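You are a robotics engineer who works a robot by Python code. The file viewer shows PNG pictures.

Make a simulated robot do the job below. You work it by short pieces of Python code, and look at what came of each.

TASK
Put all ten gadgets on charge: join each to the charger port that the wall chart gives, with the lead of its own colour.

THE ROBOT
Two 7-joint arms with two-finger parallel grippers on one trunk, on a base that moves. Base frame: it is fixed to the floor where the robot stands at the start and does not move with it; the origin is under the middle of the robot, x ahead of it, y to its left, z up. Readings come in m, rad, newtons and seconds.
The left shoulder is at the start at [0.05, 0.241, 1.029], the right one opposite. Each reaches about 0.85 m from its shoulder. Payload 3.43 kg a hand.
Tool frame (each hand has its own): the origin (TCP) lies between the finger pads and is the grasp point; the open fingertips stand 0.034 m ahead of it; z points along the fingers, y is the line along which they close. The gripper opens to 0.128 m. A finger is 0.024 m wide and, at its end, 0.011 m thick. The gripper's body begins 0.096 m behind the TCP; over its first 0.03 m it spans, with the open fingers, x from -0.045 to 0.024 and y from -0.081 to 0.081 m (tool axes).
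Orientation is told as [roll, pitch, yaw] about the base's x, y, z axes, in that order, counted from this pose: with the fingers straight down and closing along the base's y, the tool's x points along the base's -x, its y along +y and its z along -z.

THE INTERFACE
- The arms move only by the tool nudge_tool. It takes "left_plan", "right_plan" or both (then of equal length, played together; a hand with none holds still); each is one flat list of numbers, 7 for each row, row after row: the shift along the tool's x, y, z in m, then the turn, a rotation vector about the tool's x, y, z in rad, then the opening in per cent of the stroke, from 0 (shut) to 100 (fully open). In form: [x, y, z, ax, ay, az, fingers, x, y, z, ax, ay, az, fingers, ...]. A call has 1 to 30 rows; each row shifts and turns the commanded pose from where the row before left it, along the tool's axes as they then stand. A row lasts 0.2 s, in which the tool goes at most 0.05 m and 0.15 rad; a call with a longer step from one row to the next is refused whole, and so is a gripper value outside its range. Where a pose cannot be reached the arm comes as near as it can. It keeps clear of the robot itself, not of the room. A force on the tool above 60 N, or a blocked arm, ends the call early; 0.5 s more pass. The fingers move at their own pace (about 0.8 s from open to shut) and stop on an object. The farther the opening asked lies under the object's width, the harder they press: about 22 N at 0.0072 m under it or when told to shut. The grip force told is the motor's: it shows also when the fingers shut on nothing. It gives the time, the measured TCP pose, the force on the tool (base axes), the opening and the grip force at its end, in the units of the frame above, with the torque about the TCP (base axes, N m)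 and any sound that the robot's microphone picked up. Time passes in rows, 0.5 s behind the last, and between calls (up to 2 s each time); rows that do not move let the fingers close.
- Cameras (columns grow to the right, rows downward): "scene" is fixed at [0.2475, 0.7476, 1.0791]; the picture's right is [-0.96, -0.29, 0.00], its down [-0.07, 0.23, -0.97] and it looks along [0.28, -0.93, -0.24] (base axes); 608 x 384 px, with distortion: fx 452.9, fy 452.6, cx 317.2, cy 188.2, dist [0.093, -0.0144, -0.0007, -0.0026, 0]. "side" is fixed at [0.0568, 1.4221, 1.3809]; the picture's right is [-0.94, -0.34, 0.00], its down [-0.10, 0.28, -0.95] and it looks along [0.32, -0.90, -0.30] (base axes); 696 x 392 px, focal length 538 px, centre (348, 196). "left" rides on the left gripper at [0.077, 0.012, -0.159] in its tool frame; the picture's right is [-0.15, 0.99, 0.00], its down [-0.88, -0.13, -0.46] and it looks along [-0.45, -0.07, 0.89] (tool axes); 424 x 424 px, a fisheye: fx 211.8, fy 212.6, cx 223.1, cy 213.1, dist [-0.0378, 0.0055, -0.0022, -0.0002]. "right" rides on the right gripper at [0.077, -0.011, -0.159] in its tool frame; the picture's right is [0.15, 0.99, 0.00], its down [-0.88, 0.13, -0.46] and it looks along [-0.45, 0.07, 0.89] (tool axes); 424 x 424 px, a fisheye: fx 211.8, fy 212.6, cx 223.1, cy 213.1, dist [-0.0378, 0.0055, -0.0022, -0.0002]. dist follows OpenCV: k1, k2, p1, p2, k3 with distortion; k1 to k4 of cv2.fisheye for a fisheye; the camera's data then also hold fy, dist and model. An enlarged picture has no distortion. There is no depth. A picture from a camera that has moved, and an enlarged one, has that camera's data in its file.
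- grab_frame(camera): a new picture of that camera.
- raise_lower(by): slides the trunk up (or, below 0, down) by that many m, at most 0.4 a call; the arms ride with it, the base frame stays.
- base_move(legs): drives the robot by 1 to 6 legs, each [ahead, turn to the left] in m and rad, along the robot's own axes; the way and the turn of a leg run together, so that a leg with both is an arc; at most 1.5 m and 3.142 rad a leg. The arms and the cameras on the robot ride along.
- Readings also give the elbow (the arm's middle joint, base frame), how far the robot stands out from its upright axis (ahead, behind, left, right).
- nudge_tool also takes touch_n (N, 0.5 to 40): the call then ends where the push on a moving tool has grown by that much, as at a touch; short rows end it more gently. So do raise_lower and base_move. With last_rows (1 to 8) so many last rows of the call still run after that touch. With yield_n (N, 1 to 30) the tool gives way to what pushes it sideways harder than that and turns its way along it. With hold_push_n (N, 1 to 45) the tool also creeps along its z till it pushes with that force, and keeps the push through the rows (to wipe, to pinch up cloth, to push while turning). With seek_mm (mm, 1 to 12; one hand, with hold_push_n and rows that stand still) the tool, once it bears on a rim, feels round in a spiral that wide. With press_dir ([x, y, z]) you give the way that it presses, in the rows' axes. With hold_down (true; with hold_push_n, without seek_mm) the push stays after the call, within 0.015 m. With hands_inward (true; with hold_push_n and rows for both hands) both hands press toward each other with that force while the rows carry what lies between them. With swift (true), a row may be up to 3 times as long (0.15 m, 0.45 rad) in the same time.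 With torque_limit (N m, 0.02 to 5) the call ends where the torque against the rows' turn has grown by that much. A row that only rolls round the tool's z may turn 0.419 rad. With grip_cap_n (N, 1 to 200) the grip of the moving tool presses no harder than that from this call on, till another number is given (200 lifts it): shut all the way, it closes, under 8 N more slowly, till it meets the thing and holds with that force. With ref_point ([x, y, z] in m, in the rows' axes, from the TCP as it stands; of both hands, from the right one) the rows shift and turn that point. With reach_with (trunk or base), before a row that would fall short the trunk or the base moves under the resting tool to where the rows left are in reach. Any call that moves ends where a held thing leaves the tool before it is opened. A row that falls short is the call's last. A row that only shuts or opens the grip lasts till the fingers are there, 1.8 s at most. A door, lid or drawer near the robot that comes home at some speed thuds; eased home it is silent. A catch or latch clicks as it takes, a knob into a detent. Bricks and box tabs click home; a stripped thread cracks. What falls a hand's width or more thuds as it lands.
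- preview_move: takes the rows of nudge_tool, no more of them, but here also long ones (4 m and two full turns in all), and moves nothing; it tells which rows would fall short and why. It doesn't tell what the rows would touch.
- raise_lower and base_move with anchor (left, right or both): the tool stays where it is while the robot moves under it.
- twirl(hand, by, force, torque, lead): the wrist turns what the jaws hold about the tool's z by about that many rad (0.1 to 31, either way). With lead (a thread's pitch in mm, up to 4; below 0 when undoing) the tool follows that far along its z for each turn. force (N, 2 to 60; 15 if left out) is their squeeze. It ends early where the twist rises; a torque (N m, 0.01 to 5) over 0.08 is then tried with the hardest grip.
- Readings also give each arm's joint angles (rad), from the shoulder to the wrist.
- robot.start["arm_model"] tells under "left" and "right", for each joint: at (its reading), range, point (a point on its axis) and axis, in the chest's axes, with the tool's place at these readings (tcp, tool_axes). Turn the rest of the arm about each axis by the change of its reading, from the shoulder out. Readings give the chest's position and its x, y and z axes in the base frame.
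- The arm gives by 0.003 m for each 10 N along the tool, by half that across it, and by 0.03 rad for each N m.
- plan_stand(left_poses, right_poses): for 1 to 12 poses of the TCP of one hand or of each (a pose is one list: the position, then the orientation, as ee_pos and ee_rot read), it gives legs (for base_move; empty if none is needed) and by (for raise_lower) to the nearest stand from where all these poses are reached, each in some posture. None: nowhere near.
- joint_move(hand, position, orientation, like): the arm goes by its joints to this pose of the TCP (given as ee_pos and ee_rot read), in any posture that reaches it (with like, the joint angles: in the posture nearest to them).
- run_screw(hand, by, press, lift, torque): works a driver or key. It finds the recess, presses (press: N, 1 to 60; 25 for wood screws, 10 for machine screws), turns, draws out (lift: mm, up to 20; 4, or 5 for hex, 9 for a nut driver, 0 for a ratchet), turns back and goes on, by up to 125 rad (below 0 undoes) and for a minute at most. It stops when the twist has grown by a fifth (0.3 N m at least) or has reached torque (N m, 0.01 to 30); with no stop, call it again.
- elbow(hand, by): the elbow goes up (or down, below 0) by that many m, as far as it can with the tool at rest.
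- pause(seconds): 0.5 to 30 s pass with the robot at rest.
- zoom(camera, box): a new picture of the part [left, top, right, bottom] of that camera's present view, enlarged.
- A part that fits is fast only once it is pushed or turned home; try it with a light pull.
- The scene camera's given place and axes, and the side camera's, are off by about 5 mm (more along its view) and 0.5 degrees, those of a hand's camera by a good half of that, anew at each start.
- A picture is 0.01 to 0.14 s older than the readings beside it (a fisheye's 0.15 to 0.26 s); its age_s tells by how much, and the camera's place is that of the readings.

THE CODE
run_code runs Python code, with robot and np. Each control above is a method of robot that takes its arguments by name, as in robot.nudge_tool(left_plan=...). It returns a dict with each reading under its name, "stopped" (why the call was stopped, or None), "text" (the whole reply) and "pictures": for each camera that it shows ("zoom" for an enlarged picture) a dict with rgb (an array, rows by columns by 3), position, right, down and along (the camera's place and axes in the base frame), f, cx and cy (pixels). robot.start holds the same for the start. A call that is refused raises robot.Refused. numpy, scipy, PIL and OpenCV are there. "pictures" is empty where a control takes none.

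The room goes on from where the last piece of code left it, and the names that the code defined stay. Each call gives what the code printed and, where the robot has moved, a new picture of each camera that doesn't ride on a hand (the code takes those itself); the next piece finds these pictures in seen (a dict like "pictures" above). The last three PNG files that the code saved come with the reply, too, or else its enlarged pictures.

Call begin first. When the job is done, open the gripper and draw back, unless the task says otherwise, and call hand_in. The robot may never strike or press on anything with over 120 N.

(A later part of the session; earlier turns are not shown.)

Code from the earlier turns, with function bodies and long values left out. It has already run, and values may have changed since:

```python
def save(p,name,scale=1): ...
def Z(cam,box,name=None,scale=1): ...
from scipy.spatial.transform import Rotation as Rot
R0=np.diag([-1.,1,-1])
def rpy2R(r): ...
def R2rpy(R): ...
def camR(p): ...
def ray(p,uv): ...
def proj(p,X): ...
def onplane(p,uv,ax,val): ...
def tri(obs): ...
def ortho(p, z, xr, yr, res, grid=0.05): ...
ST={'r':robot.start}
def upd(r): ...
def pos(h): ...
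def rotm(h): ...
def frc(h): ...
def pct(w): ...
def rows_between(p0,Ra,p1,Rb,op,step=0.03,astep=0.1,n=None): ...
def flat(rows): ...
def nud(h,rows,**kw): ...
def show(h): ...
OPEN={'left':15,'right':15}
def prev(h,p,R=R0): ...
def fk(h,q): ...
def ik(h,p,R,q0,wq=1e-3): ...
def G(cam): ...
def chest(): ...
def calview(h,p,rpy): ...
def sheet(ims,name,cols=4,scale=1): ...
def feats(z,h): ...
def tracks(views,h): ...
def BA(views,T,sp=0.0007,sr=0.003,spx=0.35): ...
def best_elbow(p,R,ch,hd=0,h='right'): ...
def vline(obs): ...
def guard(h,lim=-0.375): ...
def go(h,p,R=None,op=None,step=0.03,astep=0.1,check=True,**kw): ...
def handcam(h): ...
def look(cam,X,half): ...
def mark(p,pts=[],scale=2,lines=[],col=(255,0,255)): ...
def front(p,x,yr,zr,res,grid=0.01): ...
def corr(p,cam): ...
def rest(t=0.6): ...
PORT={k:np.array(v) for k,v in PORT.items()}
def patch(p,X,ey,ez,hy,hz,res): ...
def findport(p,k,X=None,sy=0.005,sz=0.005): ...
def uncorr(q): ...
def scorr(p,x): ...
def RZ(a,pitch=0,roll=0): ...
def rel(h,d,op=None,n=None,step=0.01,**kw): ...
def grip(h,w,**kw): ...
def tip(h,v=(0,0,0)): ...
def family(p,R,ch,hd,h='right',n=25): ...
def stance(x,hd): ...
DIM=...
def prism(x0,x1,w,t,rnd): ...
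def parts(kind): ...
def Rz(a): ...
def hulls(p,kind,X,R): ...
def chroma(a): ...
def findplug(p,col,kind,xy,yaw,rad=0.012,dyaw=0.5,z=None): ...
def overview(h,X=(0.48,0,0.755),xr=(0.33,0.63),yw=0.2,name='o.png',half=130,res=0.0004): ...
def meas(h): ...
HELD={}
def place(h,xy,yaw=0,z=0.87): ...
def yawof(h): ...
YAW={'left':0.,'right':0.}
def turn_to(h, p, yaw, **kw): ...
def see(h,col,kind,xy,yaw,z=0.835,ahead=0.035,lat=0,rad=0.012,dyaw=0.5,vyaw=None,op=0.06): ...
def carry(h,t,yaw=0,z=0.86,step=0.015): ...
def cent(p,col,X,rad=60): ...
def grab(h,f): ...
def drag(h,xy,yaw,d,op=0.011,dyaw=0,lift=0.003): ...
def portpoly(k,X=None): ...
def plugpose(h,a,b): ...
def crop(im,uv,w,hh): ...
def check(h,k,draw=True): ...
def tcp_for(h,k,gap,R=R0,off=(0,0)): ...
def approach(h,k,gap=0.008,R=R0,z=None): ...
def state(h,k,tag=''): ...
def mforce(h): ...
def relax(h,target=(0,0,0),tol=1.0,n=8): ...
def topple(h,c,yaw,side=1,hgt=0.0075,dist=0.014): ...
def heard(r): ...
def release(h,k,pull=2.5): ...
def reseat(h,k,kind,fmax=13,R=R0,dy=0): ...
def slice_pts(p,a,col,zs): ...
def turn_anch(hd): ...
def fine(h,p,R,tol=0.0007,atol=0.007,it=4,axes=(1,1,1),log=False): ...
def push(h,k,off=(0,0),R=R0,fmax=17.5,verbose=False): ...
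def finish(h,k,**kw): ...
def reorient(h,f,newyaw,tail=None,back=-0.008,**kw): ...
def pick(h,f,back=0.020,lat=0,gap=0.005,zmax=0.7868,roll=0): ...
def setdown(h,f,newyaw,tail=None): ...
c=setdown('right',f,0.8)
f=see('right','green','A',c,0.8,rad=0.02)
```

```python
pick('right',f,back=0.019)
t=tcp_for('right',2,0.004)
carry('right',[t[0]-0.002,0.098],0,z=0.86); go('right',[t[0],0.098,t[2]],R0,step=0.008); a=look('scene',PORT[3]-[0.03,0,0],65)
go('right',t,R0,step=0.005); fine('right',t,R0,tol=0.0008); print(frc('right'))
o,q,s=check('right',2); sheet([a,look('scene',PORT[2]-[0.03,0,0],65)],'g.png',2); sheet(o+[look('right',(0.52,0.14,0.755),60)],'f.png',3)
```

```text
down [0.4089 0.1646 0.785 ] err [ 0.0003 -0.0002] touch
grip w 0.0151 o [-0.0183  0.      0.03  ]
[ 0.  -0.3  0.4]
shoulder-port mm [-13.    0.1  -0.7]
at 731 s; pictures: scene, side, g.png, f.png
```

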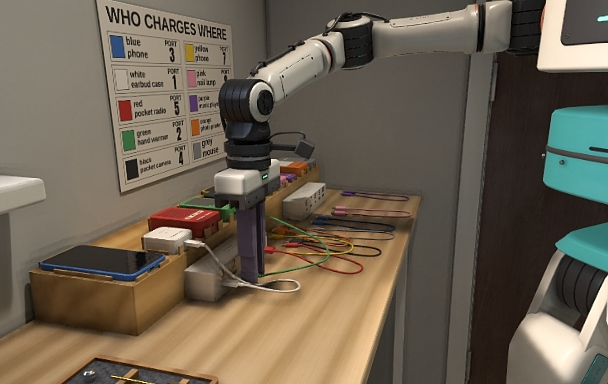

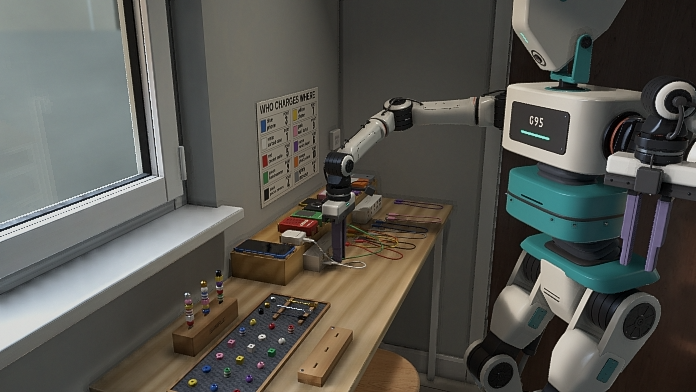

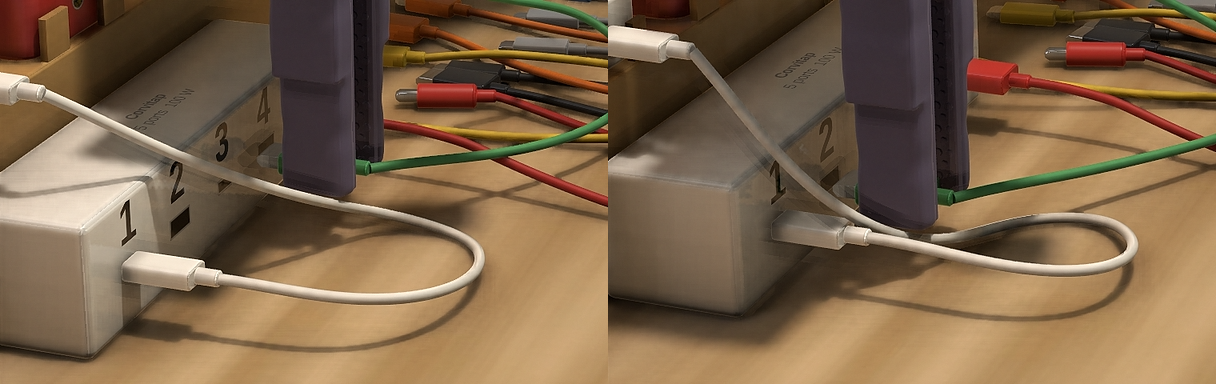

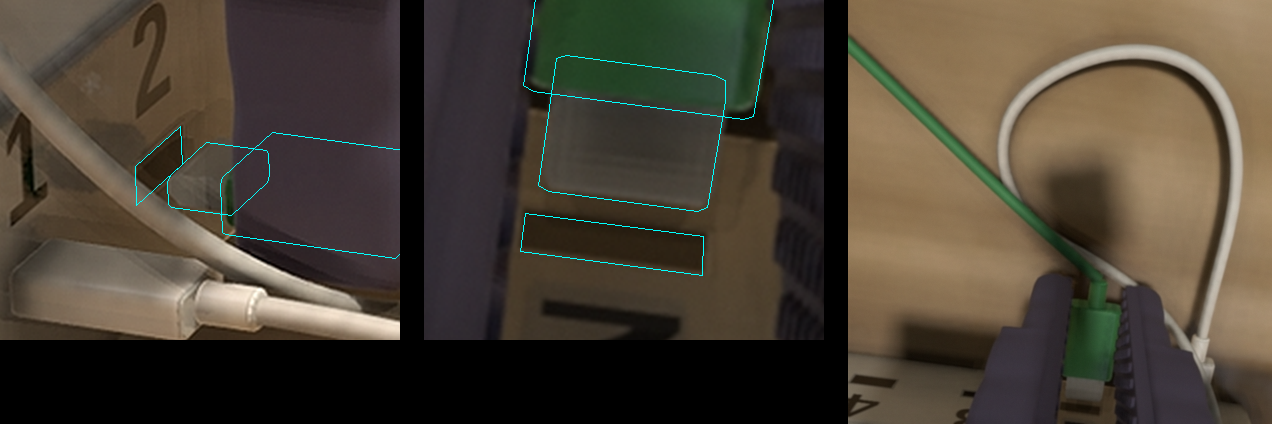

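```python
finish('right',2,off=(-0.0003,0))
go('right',[0.54,0.10,0.92],R0,op=100); rest()
p=overview('right',(0.49,0.09,0.755),xr=(0.33,0.63),yw=0.18,half=100)
```

```text
push 2 SNAP start err [ 0.1  0.3 -0.2] (-7.9,-1.1,0.2|-3,0,-1) (-7.1,-0.7,0.3|-3,0,-0) (-5.7,-1.3,-0.1|-4,0,-1) (-6.1,-0.5,0.3|-6,1,-2) (-4.9,-0.9,0.3|-8,1,-1) (-4.0,-0.8,0.3|-11,0,0) (-3.4,-0.4,1.2|-12,0,1) (-0.5,0.3,1.2|-10,0,0) (0.7,0.2,0.4|-10,0,0 snap)
pull test F 3.6 moved 0.1 mm []
at 766 s; pictures: scene, side, o.png
```

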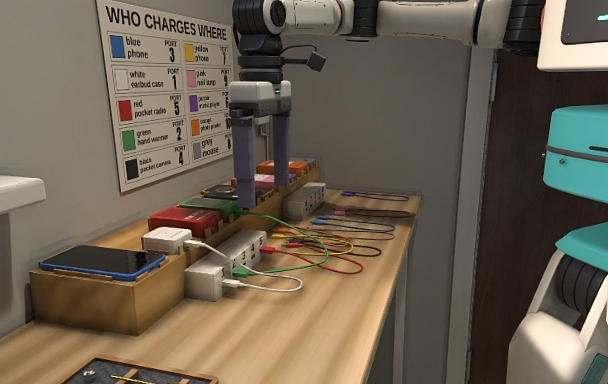

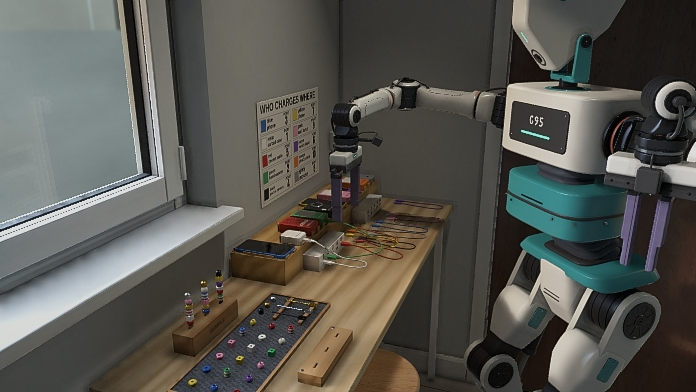

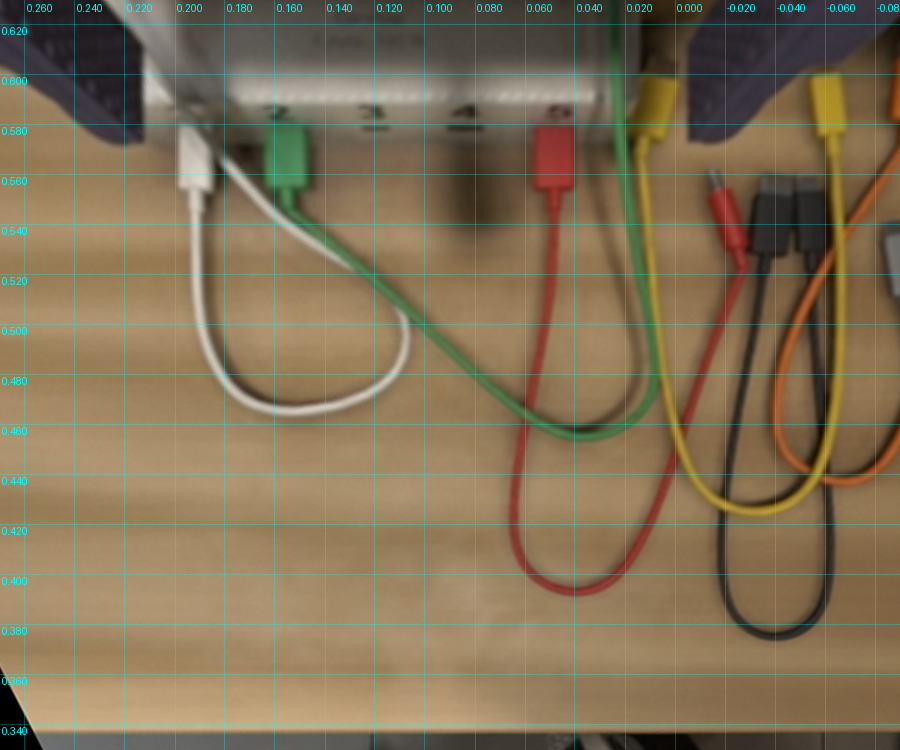

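```python
go('right',[0.54,0.0,0.92],R0,op=20); turn_anch(0.3)
f=see('right','blue','C',(0.533,-0.206),0,ahead=0.02,op=0.08); show('right')
pick('right',f,back=0.021)
for p in [(0.525,-0.2,0.88),(0.535,-0.19,0.96),(0.55,-0.18,1.04),(0.55,-0.17,1.14)]:
    go('right',p,R0,step=0.012); print(pos('right'),ST['r']['right_elbow'])
rest(1.0); sheet([f['im'],look('scene',[0.48,-0.18,0.9],150)],'z.png',2)
```

```text
None [-0.0423, -0.001, 0.31]
right p [0.5411 0.0045 0.9219] rpy [-0.007  0.003 -0.003] F [-0.2  0.3  0. ] w 0.0257 g 0.1 elb [0.3876, -0.2526, 1.181] stop None
elbow [0.3271, -0.4006, 1.169] -> [0.3212, -0.3971, 1.0871]
elbow [0.3201, -0.3989, 1.0778] -> [0.3077, -0.3573, 1.0004]
see blue C [ 0.546  -0.2072  0.7535] yaw -0.02 s 0.89
right p [ 0.5513 -0.2059  0.8579] rpy [0.004 0.    0.005] F [-0.1  0.  -0.2] w 0.0798 g 0.1 elb [0.3091, -0.3558, 0.9992] stop None
elbow [0.2952, -0.3821, 1.0054] -> [0.2935, -0.3623, 0.9812]
elbow [0.2845, -0.3775, 0.9883] -> [0.2653, -0.3108, 0.9245]
down [ 0.5253 -0.2081  0.7839] err [ 0.0003 -0.0013] touch
grip w 0.0107 o [-0.0207  0.      0.0308]
elbow [0.3042, -0.3827, 1.0245] -> [0.3022, -0.3688, 1.0007]
[ 0.5256 -0.2025  0.8785] [0.3022, -0.3688, 1.0007]
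elbow [0.334, -0.3764, 1.0746] -> [0.3348, -0.3751, 1.0751]
[ 0.5334 -0.1871  0.9605] [0.3348, -0.3751, 1.0751]
[ 0.5488 -0.1813  1.0421] [0.3516, -0.3661, 1.1501]
[ 0.5509 -0.1704  1.1391] [0.3435, -0.3468, 1.243]
at 807 s; pictures: scene, side, z.png
```

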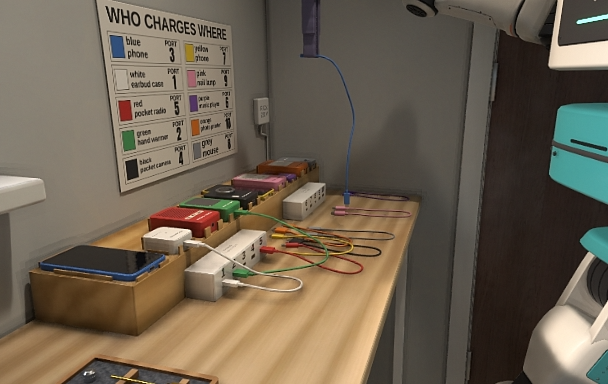

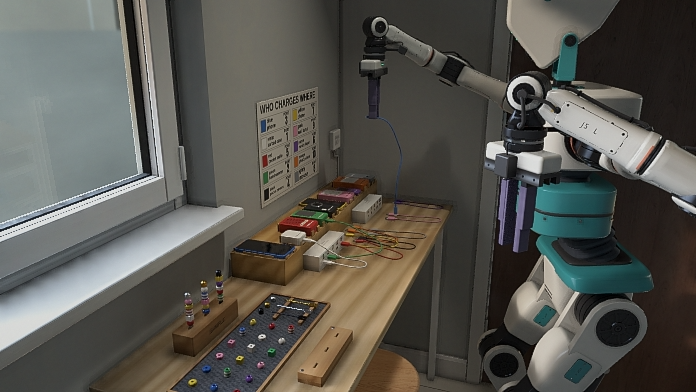

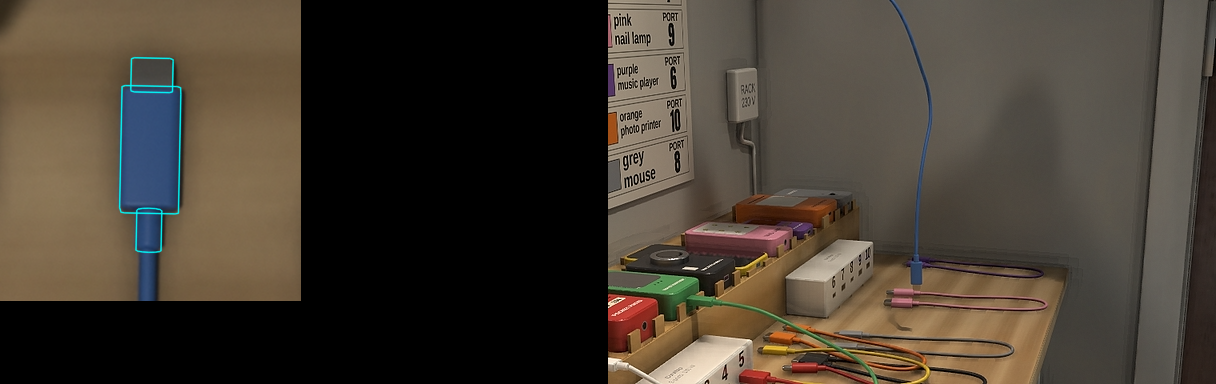

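```python
go('right',(0.51,-0.10,1.17),R0,step=0.012); go('right',(0.50,0.03,1.17),R0,step=0.012)
turn_anch(0.9)
go('right',(0.50,0.20,1.16),R0,step=0.012); go('right',(0.52,0.27,1.125),R0,step=0.008); rest(2.0)
a=look('scene',[0.45,0.28,0.78],60); q=look('right',[0.45,0.28,0.78],36)
sheet([a,q],'f.png',3); show('right')
```

```text
None [-0.0424, 0.005, 0.888]
right p [0.5021 0.0264 1.1732] rpy [ 0.003  0.002 -0.004] F [ 0.5  0.  -0.5] w 0.0107 g 22.2 elb [0.4378, -0.2338, 1.2699] stop None
right p [0.5197 0.2694 1.1236] rpy [ 0.001  0.001 -0.008] F [0.  0.  0.1] w 0.0107 g 21.4 elb [0.426, -0.0083, 1.3069] stop None
at 828 s; pictures: scene, side, f.png
```

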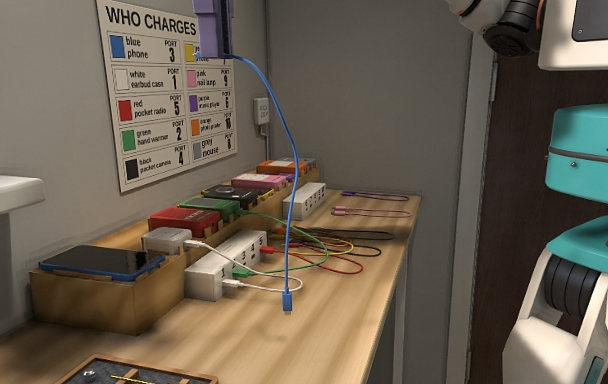

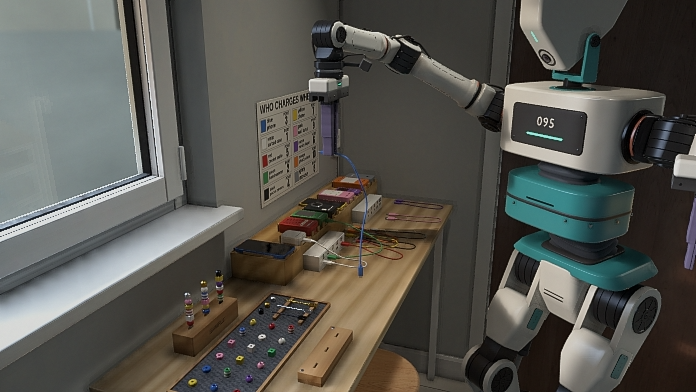

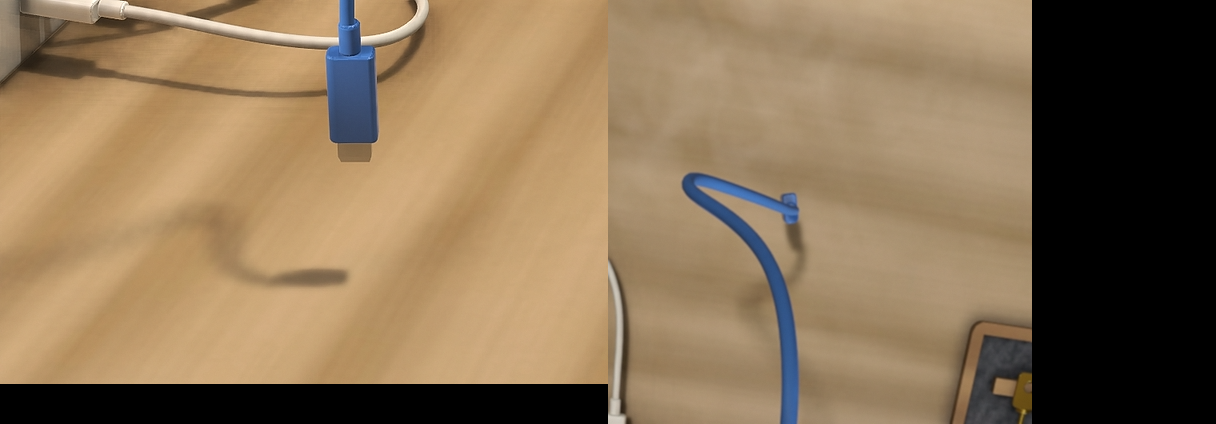

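```python
ims=[]
go('right',(0.525,0.33,1.115),R0,step=0.006); rest(2.0)
for p in [(0.525,0.33,1.088),(0.53,0.27,1.065),(0.535,0.22,1.01),(0.55,0.22,0.94),(0.575,0.26,0.885)]:
    go('right',p,R0,step=0.006); ims.append(look('scene',[0.45,0.30,0.775],80))
approach('right','blue'); ims.append(look('scene',[0.45,0.30,0.775],80))
o,q,s=check('right','blue'); sheet(ims,'g.png',3,0.6); sheet(o+[look('right',(0.48,0.30,0.755),70)],'f.png',3)
```

```text
shoulder-port mm [-14.5   0.2   0.1]
at 855 s; pictures: scene, side, g.png, f.png
```

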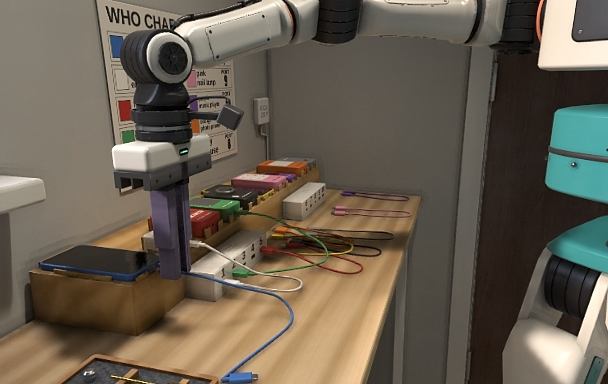

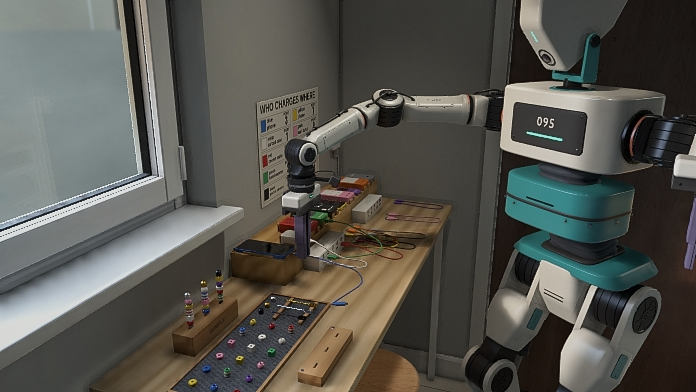

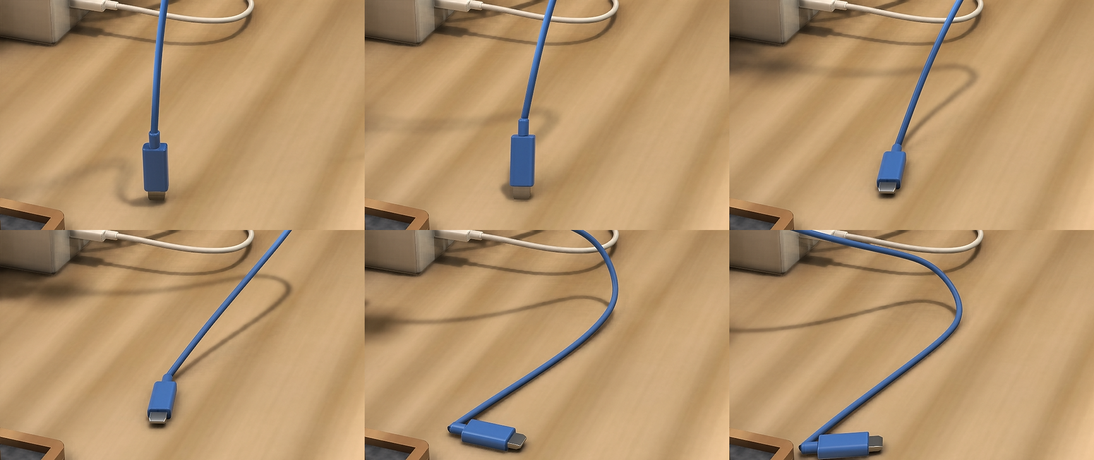

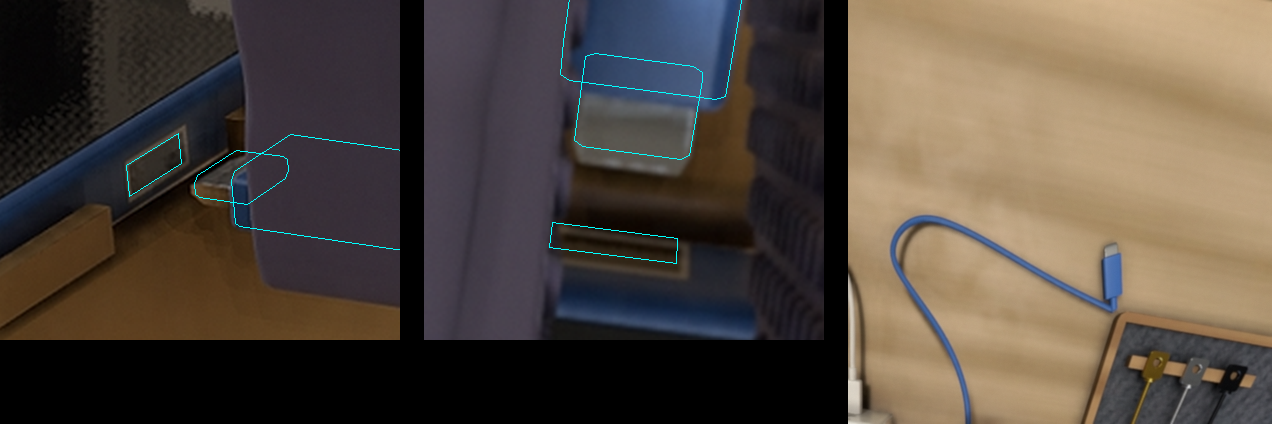

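```python
finish('right','blue',off=(0.0005,0.0002))
go('right',[0.53,0.31,0.90],R0,op=100); rest()
p=overview('right',(0.47,0.30,0.755),xr=(0.33,0.60),yw=0.15,half=90)
```

```text
push blue SNAP start err [ 0.4 -0.6 -0.3] (-6.8,1.0,-0.6|-2,1,-1) (-6.1,1.0,0.5|-4,2,-2) (-5.7,0.5,0.3|-7,0,-1) (-4.0,1.6,0.1|-8,-1,0) (-3.3,0.4,0.5|-10,-0,-2) (-3.5,1.6,-0.5|-12,-1,1) (-3.3,0.7,-0.3|-14,-2,0) (-0.0,-0.8,0.3|-10,-2,-2 snap)
pull test F 2.6 moved -0.4 mm []
at 881 s; pictures: scene, side, o.png
```

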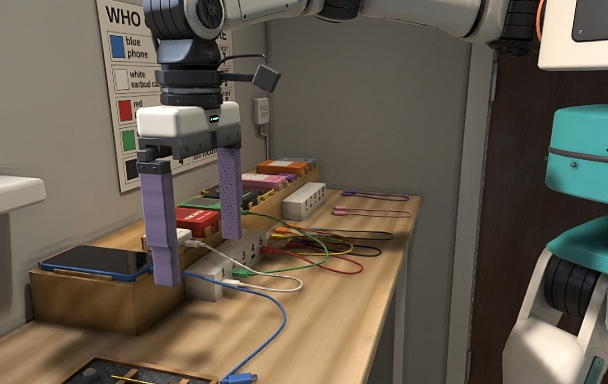

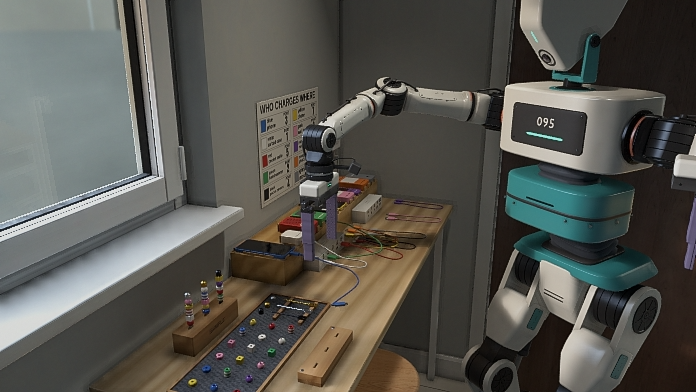

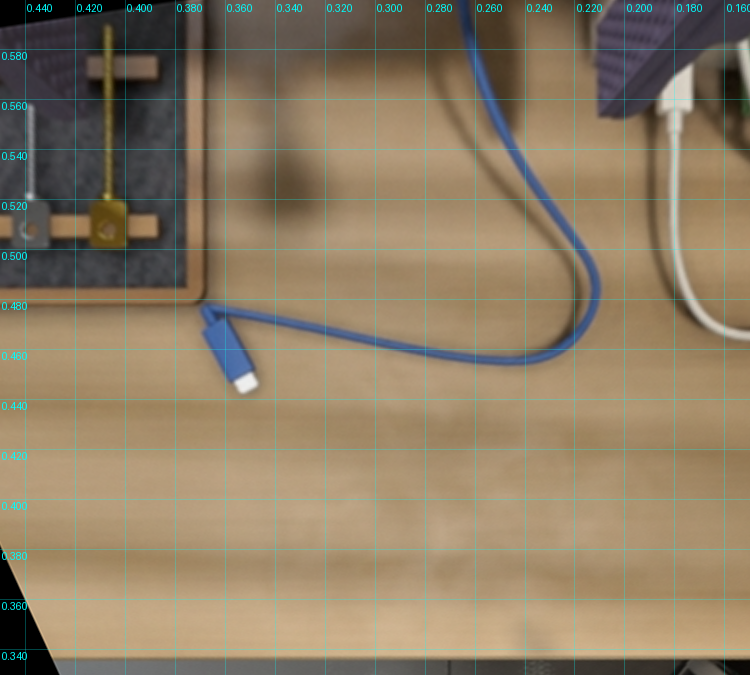

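```python
f=see('right','blue','C',(0.46,0.359),3.61,ahead=0.02); print(ST['r']['right_joint angles'])
pick('right',f,back=-0.004,zmax=0.789)
c=setdown('right',f,1.2,tail=(0.46,0.30))
f2=see('right','blue','C',c,1.2,rad=0.02)
sheet([f['im'],f2['im'],f2['p']],'f.png',3)
```

```text
see blue C [0.4519 0.3557 0.7535] yaw 3.64 s 0.86
[1.583, 0.354, -1.888, 1.107, 1.724, -1.3, -1.995]
down [0.4475 0.3527 0.7844] err [-0.0008 -0.0011] touch
grip w 0.0109 o [0.0054 0.     0.0308]
placed [0.4742 0.3348 0.7838]
see blue C [0.4796 0.3504 0.7535] yaw 1.39 s 0.50
at 920 s; pictures: scene, side, f.png
```

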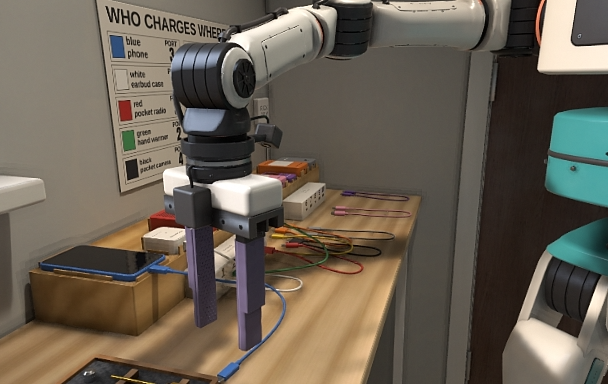

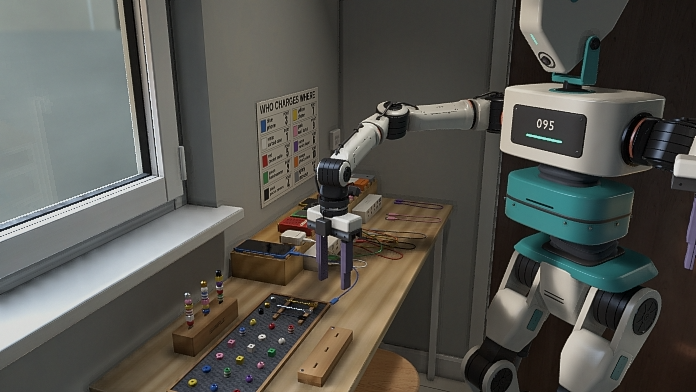

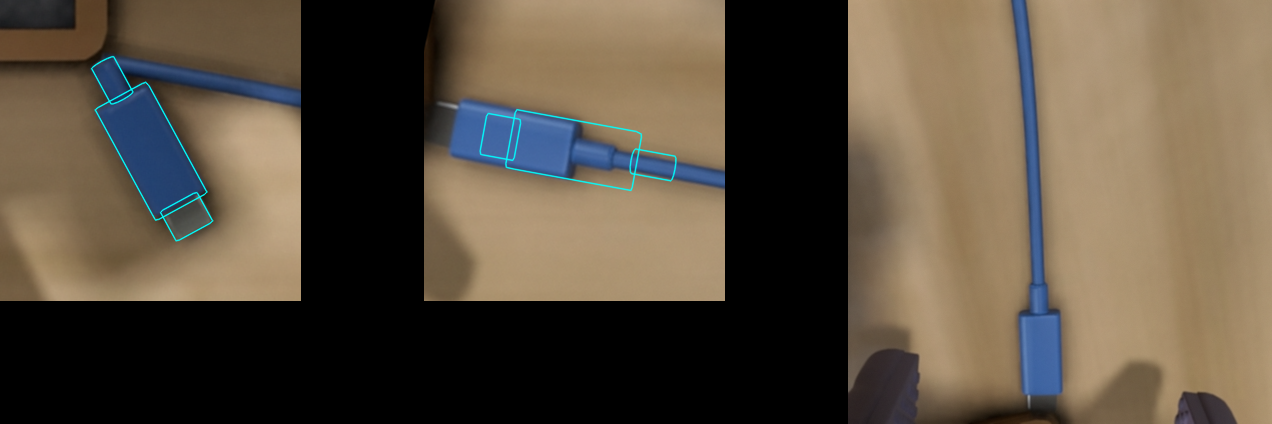

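```python
f=see('right','blue','C',(0.4795,0.350),1.39,ahead=0.0,rad=0.012)
pick('right',f,back=0.021)
ims=[]
turn_to('right',(0.46,0.30,0.88),1.0,step=0.01); turn_to('right',(0.45,0.22,0.92),0.3,step=0.01); ims.append(look('scene',[0.49,0.22,0.81],110))
turn_to('right',(0.49,0.13,0.89),0,step=0.01); ims.append(look('scene',[0.49,0.22,0.81],110)); print(frc('right'))
t=tcp_for('right',3,0.003); go('right',[t[0],0.112,0.85],R0,step=0.01); go('right',[t[0],0.112,t[2]],R0,step=0.008); fine('right',t,R0,tol=0.001); ims.append(look('scene',[0.49,0.22,0.81],110)); print(frc('right'))
o,q,s=check('right',3); sheet(ims,'g.png',3,0.7); sheet(o+[f['im']],'f.png',3)
```

```text
see blue C [0.4824 0.3622 0.7535] yaw 1.38 s 0.89
down [0.4787 0.3407 0.7836] err [ 0.0003 -0.0009] touch
grip w 0.0108 o [-0.0237  0.      0.0308]
[ 1.  -0.1  0.6]
[-0.6 -0.7  0.2]
shoulder-port mm [-9.1 -0.7  0.3]
at 950 s; pictures: scene, side, g.png, f.png
```

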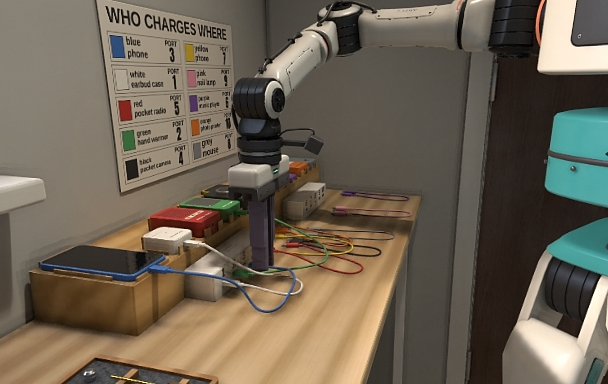

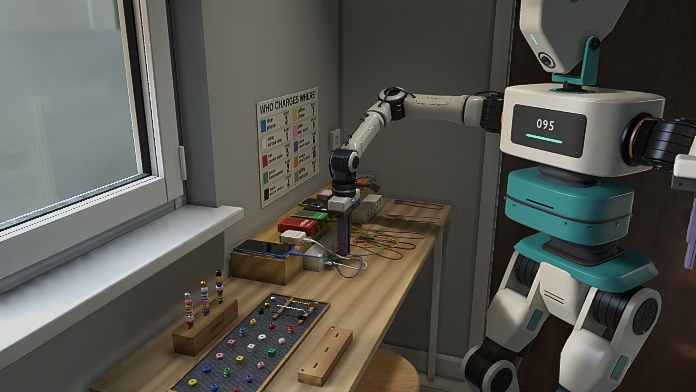

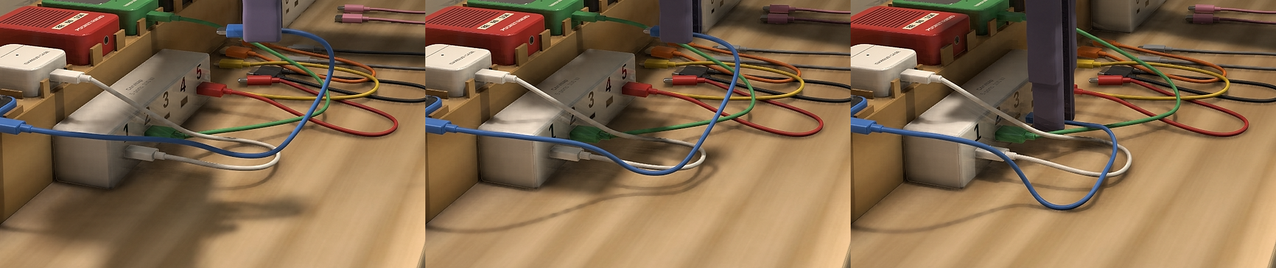

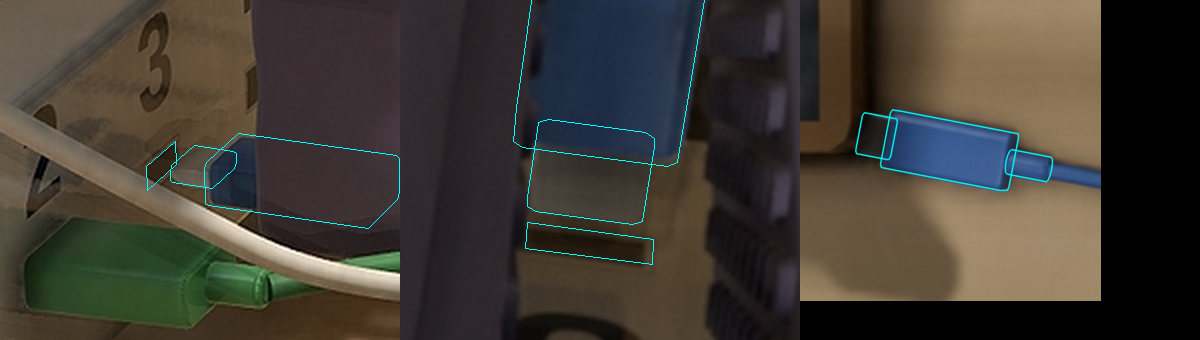

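```python
finish('right',3,off=(-0.0003,0))
go('right',[0.52,0.08,0.92],R0,op=20); rest()
a=look('scene',[0.54,0.17,0.79],100); save(a,'z.png',1.5)
go('right',[0.52,0.0,0.92],R0)
turn_anch(0.4); go('right',[0.52,-0.08,0.92],R0); turn_anch(0.0)
r=upd(robot.raise_lower(by=float(ST['r']['trunk travel left (down, up)'][1]-0.003),anchor='right')); print(r['stopped'])
r=upd(robot.elbow(hand='right',by=-0.2)); show('right')
go('right',[0.54,-0.25,0.90],R0,op=100); rest()
p=overview('right',(0.47,-0.25,0.755),xr=(0.33,0.63),yw=0.25,half=130)
```

```text
push 3 SNAP start err [-0.1  0.5 -0.1] (-5.7,1.0,0.3|-3,0,2) (-4.6,0.9,0.1|-4,0,0) (-5.4,-0.1,0.4|-8,-2,4) (-4.1,0.1,0.3|-9,0,3) (-2.7,0.5,-0.4|-12,-0,2) (-3.4,0.3,-0.3|-13,-0,2) (0.9,-1.0,0.1|-11,0,2 snap)
pull test F 2.4 moved 0.6 mm []
None [-0.0392, -0.0008, 0.406]
right p [0.5224 0.0025 0.9231] rpy [ 0.001  0.002 -0.003] F [-0.4 -0.3  0. ] w 0.0261 g 0.0 elb [0.3969, -0.2674, 1.2034] stop None
None [-0.0421, -0.0004, -0.01]
right p [ 0.518  -0.0876  0.9182] rpy [-0.001  0.004 -0.02 ] F [0.1 0.  0.3] w 0.0261 g 0.0 elb [0.3067, -0.2985, 1.1901] stop None
None
right p [ 0.5177 -0.0873  0.9181] rpy [ 0.003  0.006 -0.02 ] F [-0.1 -0.4  0.4] w 0.0261 g 0.0 elb [0.2558, -0.1902, 1.0531] stop None
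at 992 s; pictures: scene, side, z.png, o.png
```

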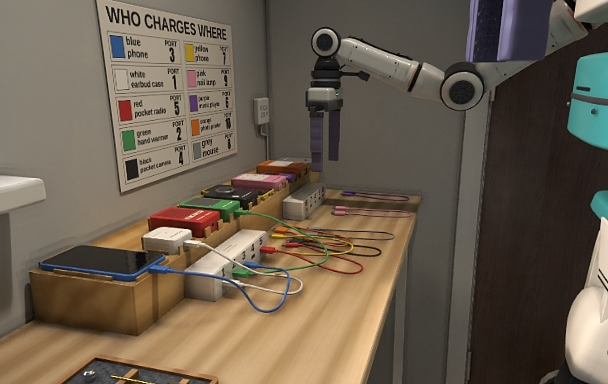

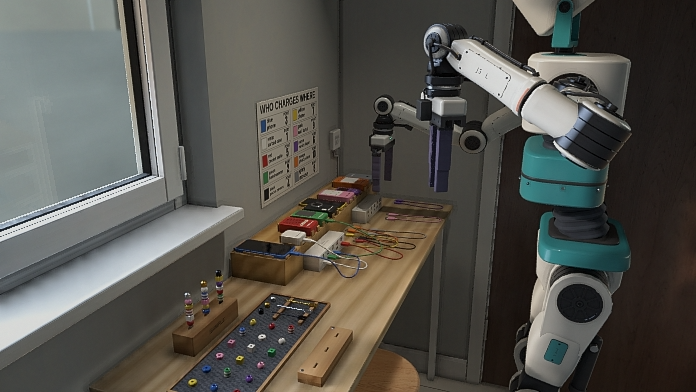

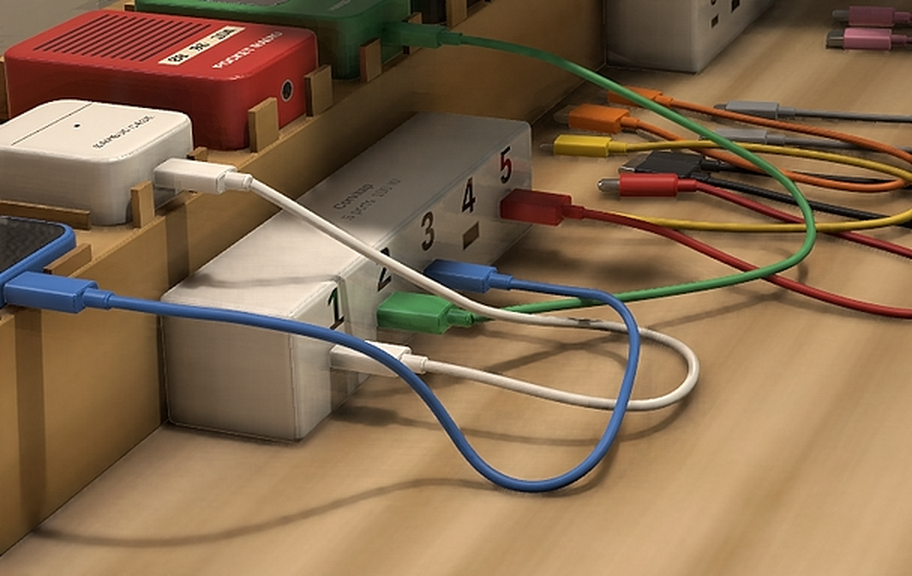

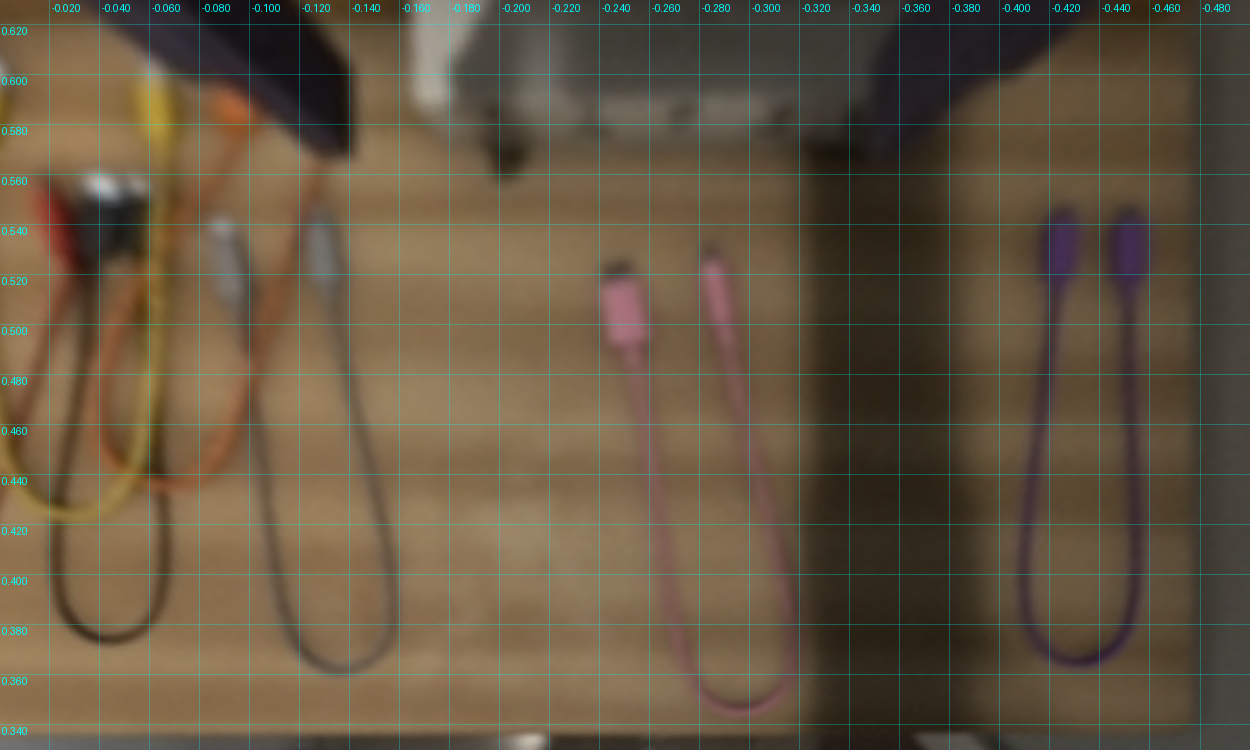

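```python
go('right',[0.52,-0.14,0.90],R0,op=20); stance(0.008,0.0); YAW['right']=0
f=see('right','orange','C',(0.591,-0.131),0,ahead=-0.01,op=0.08); sheet([f['im'],f['p']],'f.png',2)
pick('right',f,back=0.021)
ims=[]
for p in [(0.56,-0.14,0.815),(0.53,-0.19,0.85),(0.53,-0.2,0.93),(0.55,-0.19,1.03),(0.56,-0.19,1.13)]:
    go('right',p,R0,step=0.01); print(pos('right'),ST['r']['right_elbow']); ims.append(look('scene',[0.50,-0.12,0.80],85))
rest(2); ims.append(look('right',[0.48,-0.19,0.78],36)); sheet(ims,'g.png',3,0.7)
```

```text
stance [0.0093, 0.0017, -0.006] [0.007, 0.0, 1.2267]
see orange C [ 0.6012 -0.1331  0.7535] yaw -0.18 s 0.89
down [ 0.5818 -0.1301  0.7843] err [ 0.0012 -0.0007] touch
grip w 0.011 o [-0.0197  0.      0.0308]
[ 0.5596 -0.142   0.8169] [0.2746, -0.2263, 1.0051]
[ 0.5301 -0.1874  0.8494] [0.2511, -0.257, 0.9904]
[ 0.5291 -0.2019  0.9302] [0.2879, -0.3427, 1.0512]
[ 0.5496 -0.1899  1.0282] [0.3305, -0.3543, 1.1415]
[ 0.5603 -0.1888  1.1331] [0.343, -0.3536, 1.244]
at 1024 s; pictures: scene, side, f.png, g.png
```

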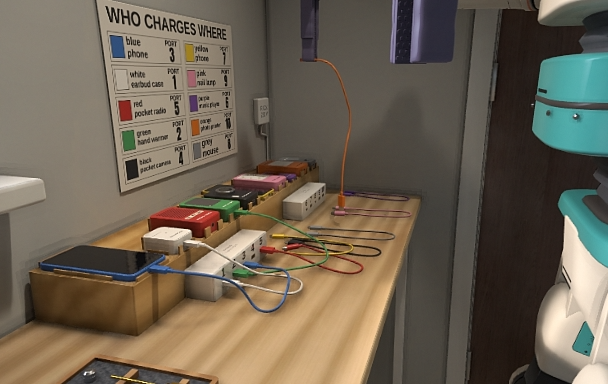

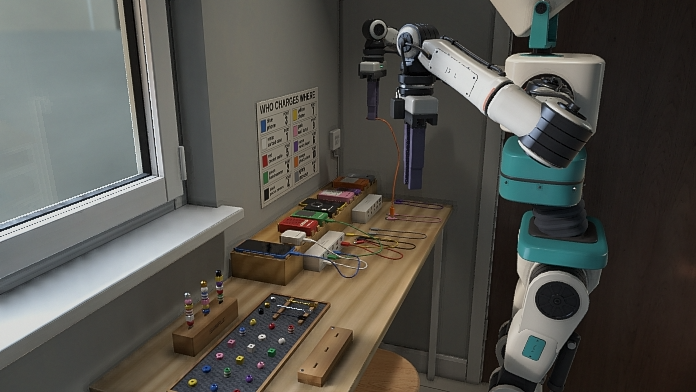

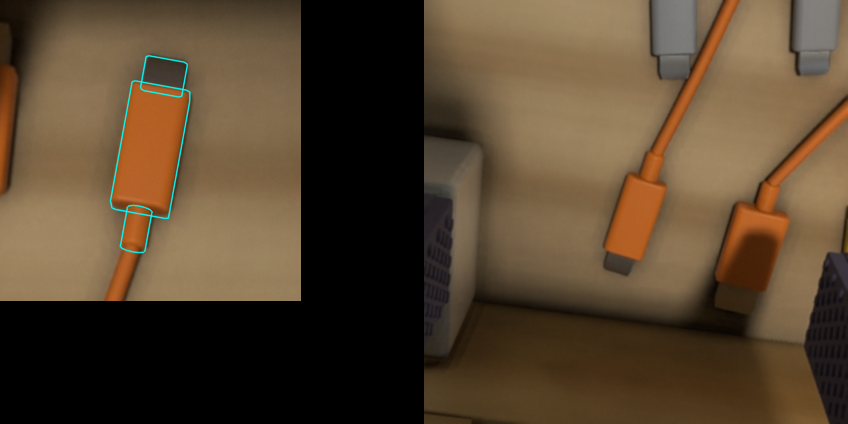

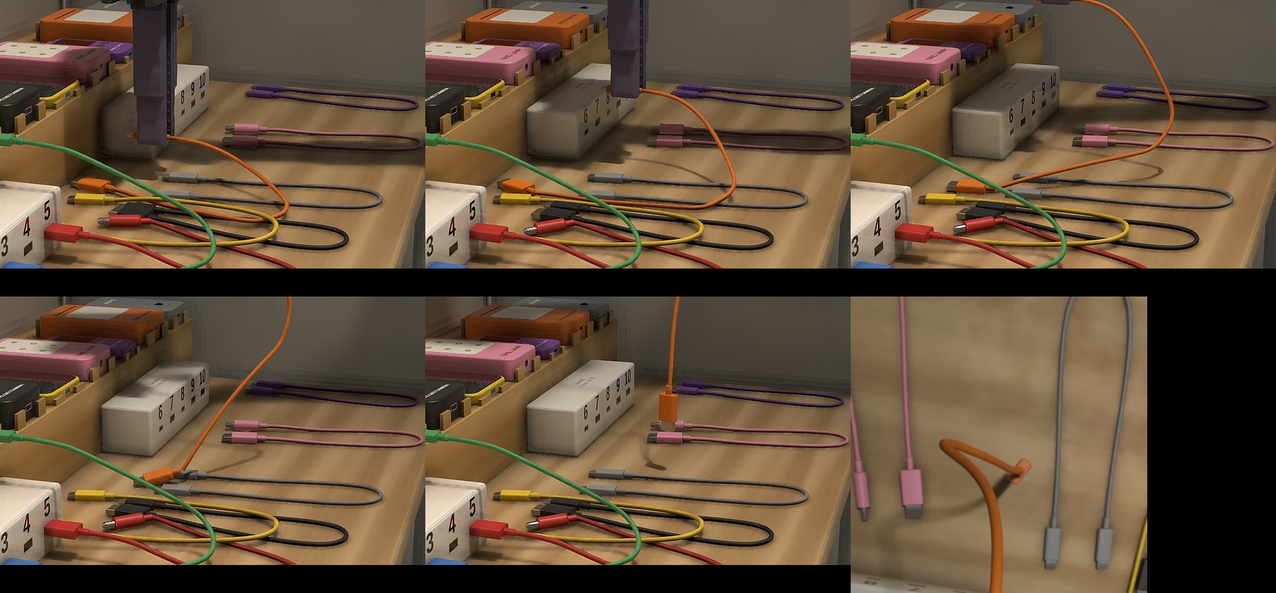

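```python
ims=[]
go('right',(0.555,-0.19,1.115),R0,step=0.006); rest(1.5)
for p in [(0.555,-0.195,1.088),(0.555,-0.245,1.06),(0.56,-0.28,1.0),(0.57,-0.31,0.94),(0.585,-0.34,0.885)]:
    go('right',p,R0,step=0.006); print(ST['r']['right_elbow']); ims.append(look('scene',[0.48,-0.22,0.78],60))
approach('right','orange'); ims.append(look('scene',[0.48,-0.22,0.78],60))
o,q,s=check('right','orange'); sheet(ims,'g.png',3,0.6); sheet(o+[look('right',(0.49,-0.27,0.755),70)],'f.png',3); show('right')
```

```text
elbow [0.3299, -0.3875, 1.2444] -> [0.3368, -0.3689, 1.1998]
[0.3368, -0.3689, 1.1998]
elbow [0.3147, -0.4113, 1.2211] -> [0.3168, -0.3956, 1.1768]
[0.3168, -0.3956, 1.1768]
elbow [0.3034, -0.4191, 1.1748] -> [0.3099, -0.3871, 1.1228]
[0.3099, -0.3871, 1.1228]
elbow [0.2905, -0.4115, 1.1201] -> [0.2935, -0.3603, 1.0694]
[0.2935, -0.3603, 1.0694]
[0.2892, -0.3698, 1.0643]
shoulder-port mm [-15.3   0.6   0.3]
right p [ 0.5935 -0.3477  0.8641] rpy [-0.001  0.     0.   ] F [ 0.6 -0.1  0.1] w 0.011 g 21.6 elb [0.2974, -0.3617, 1.0684] stop None
at 1053 s; pictures: scene, side, g.png, f.png
```

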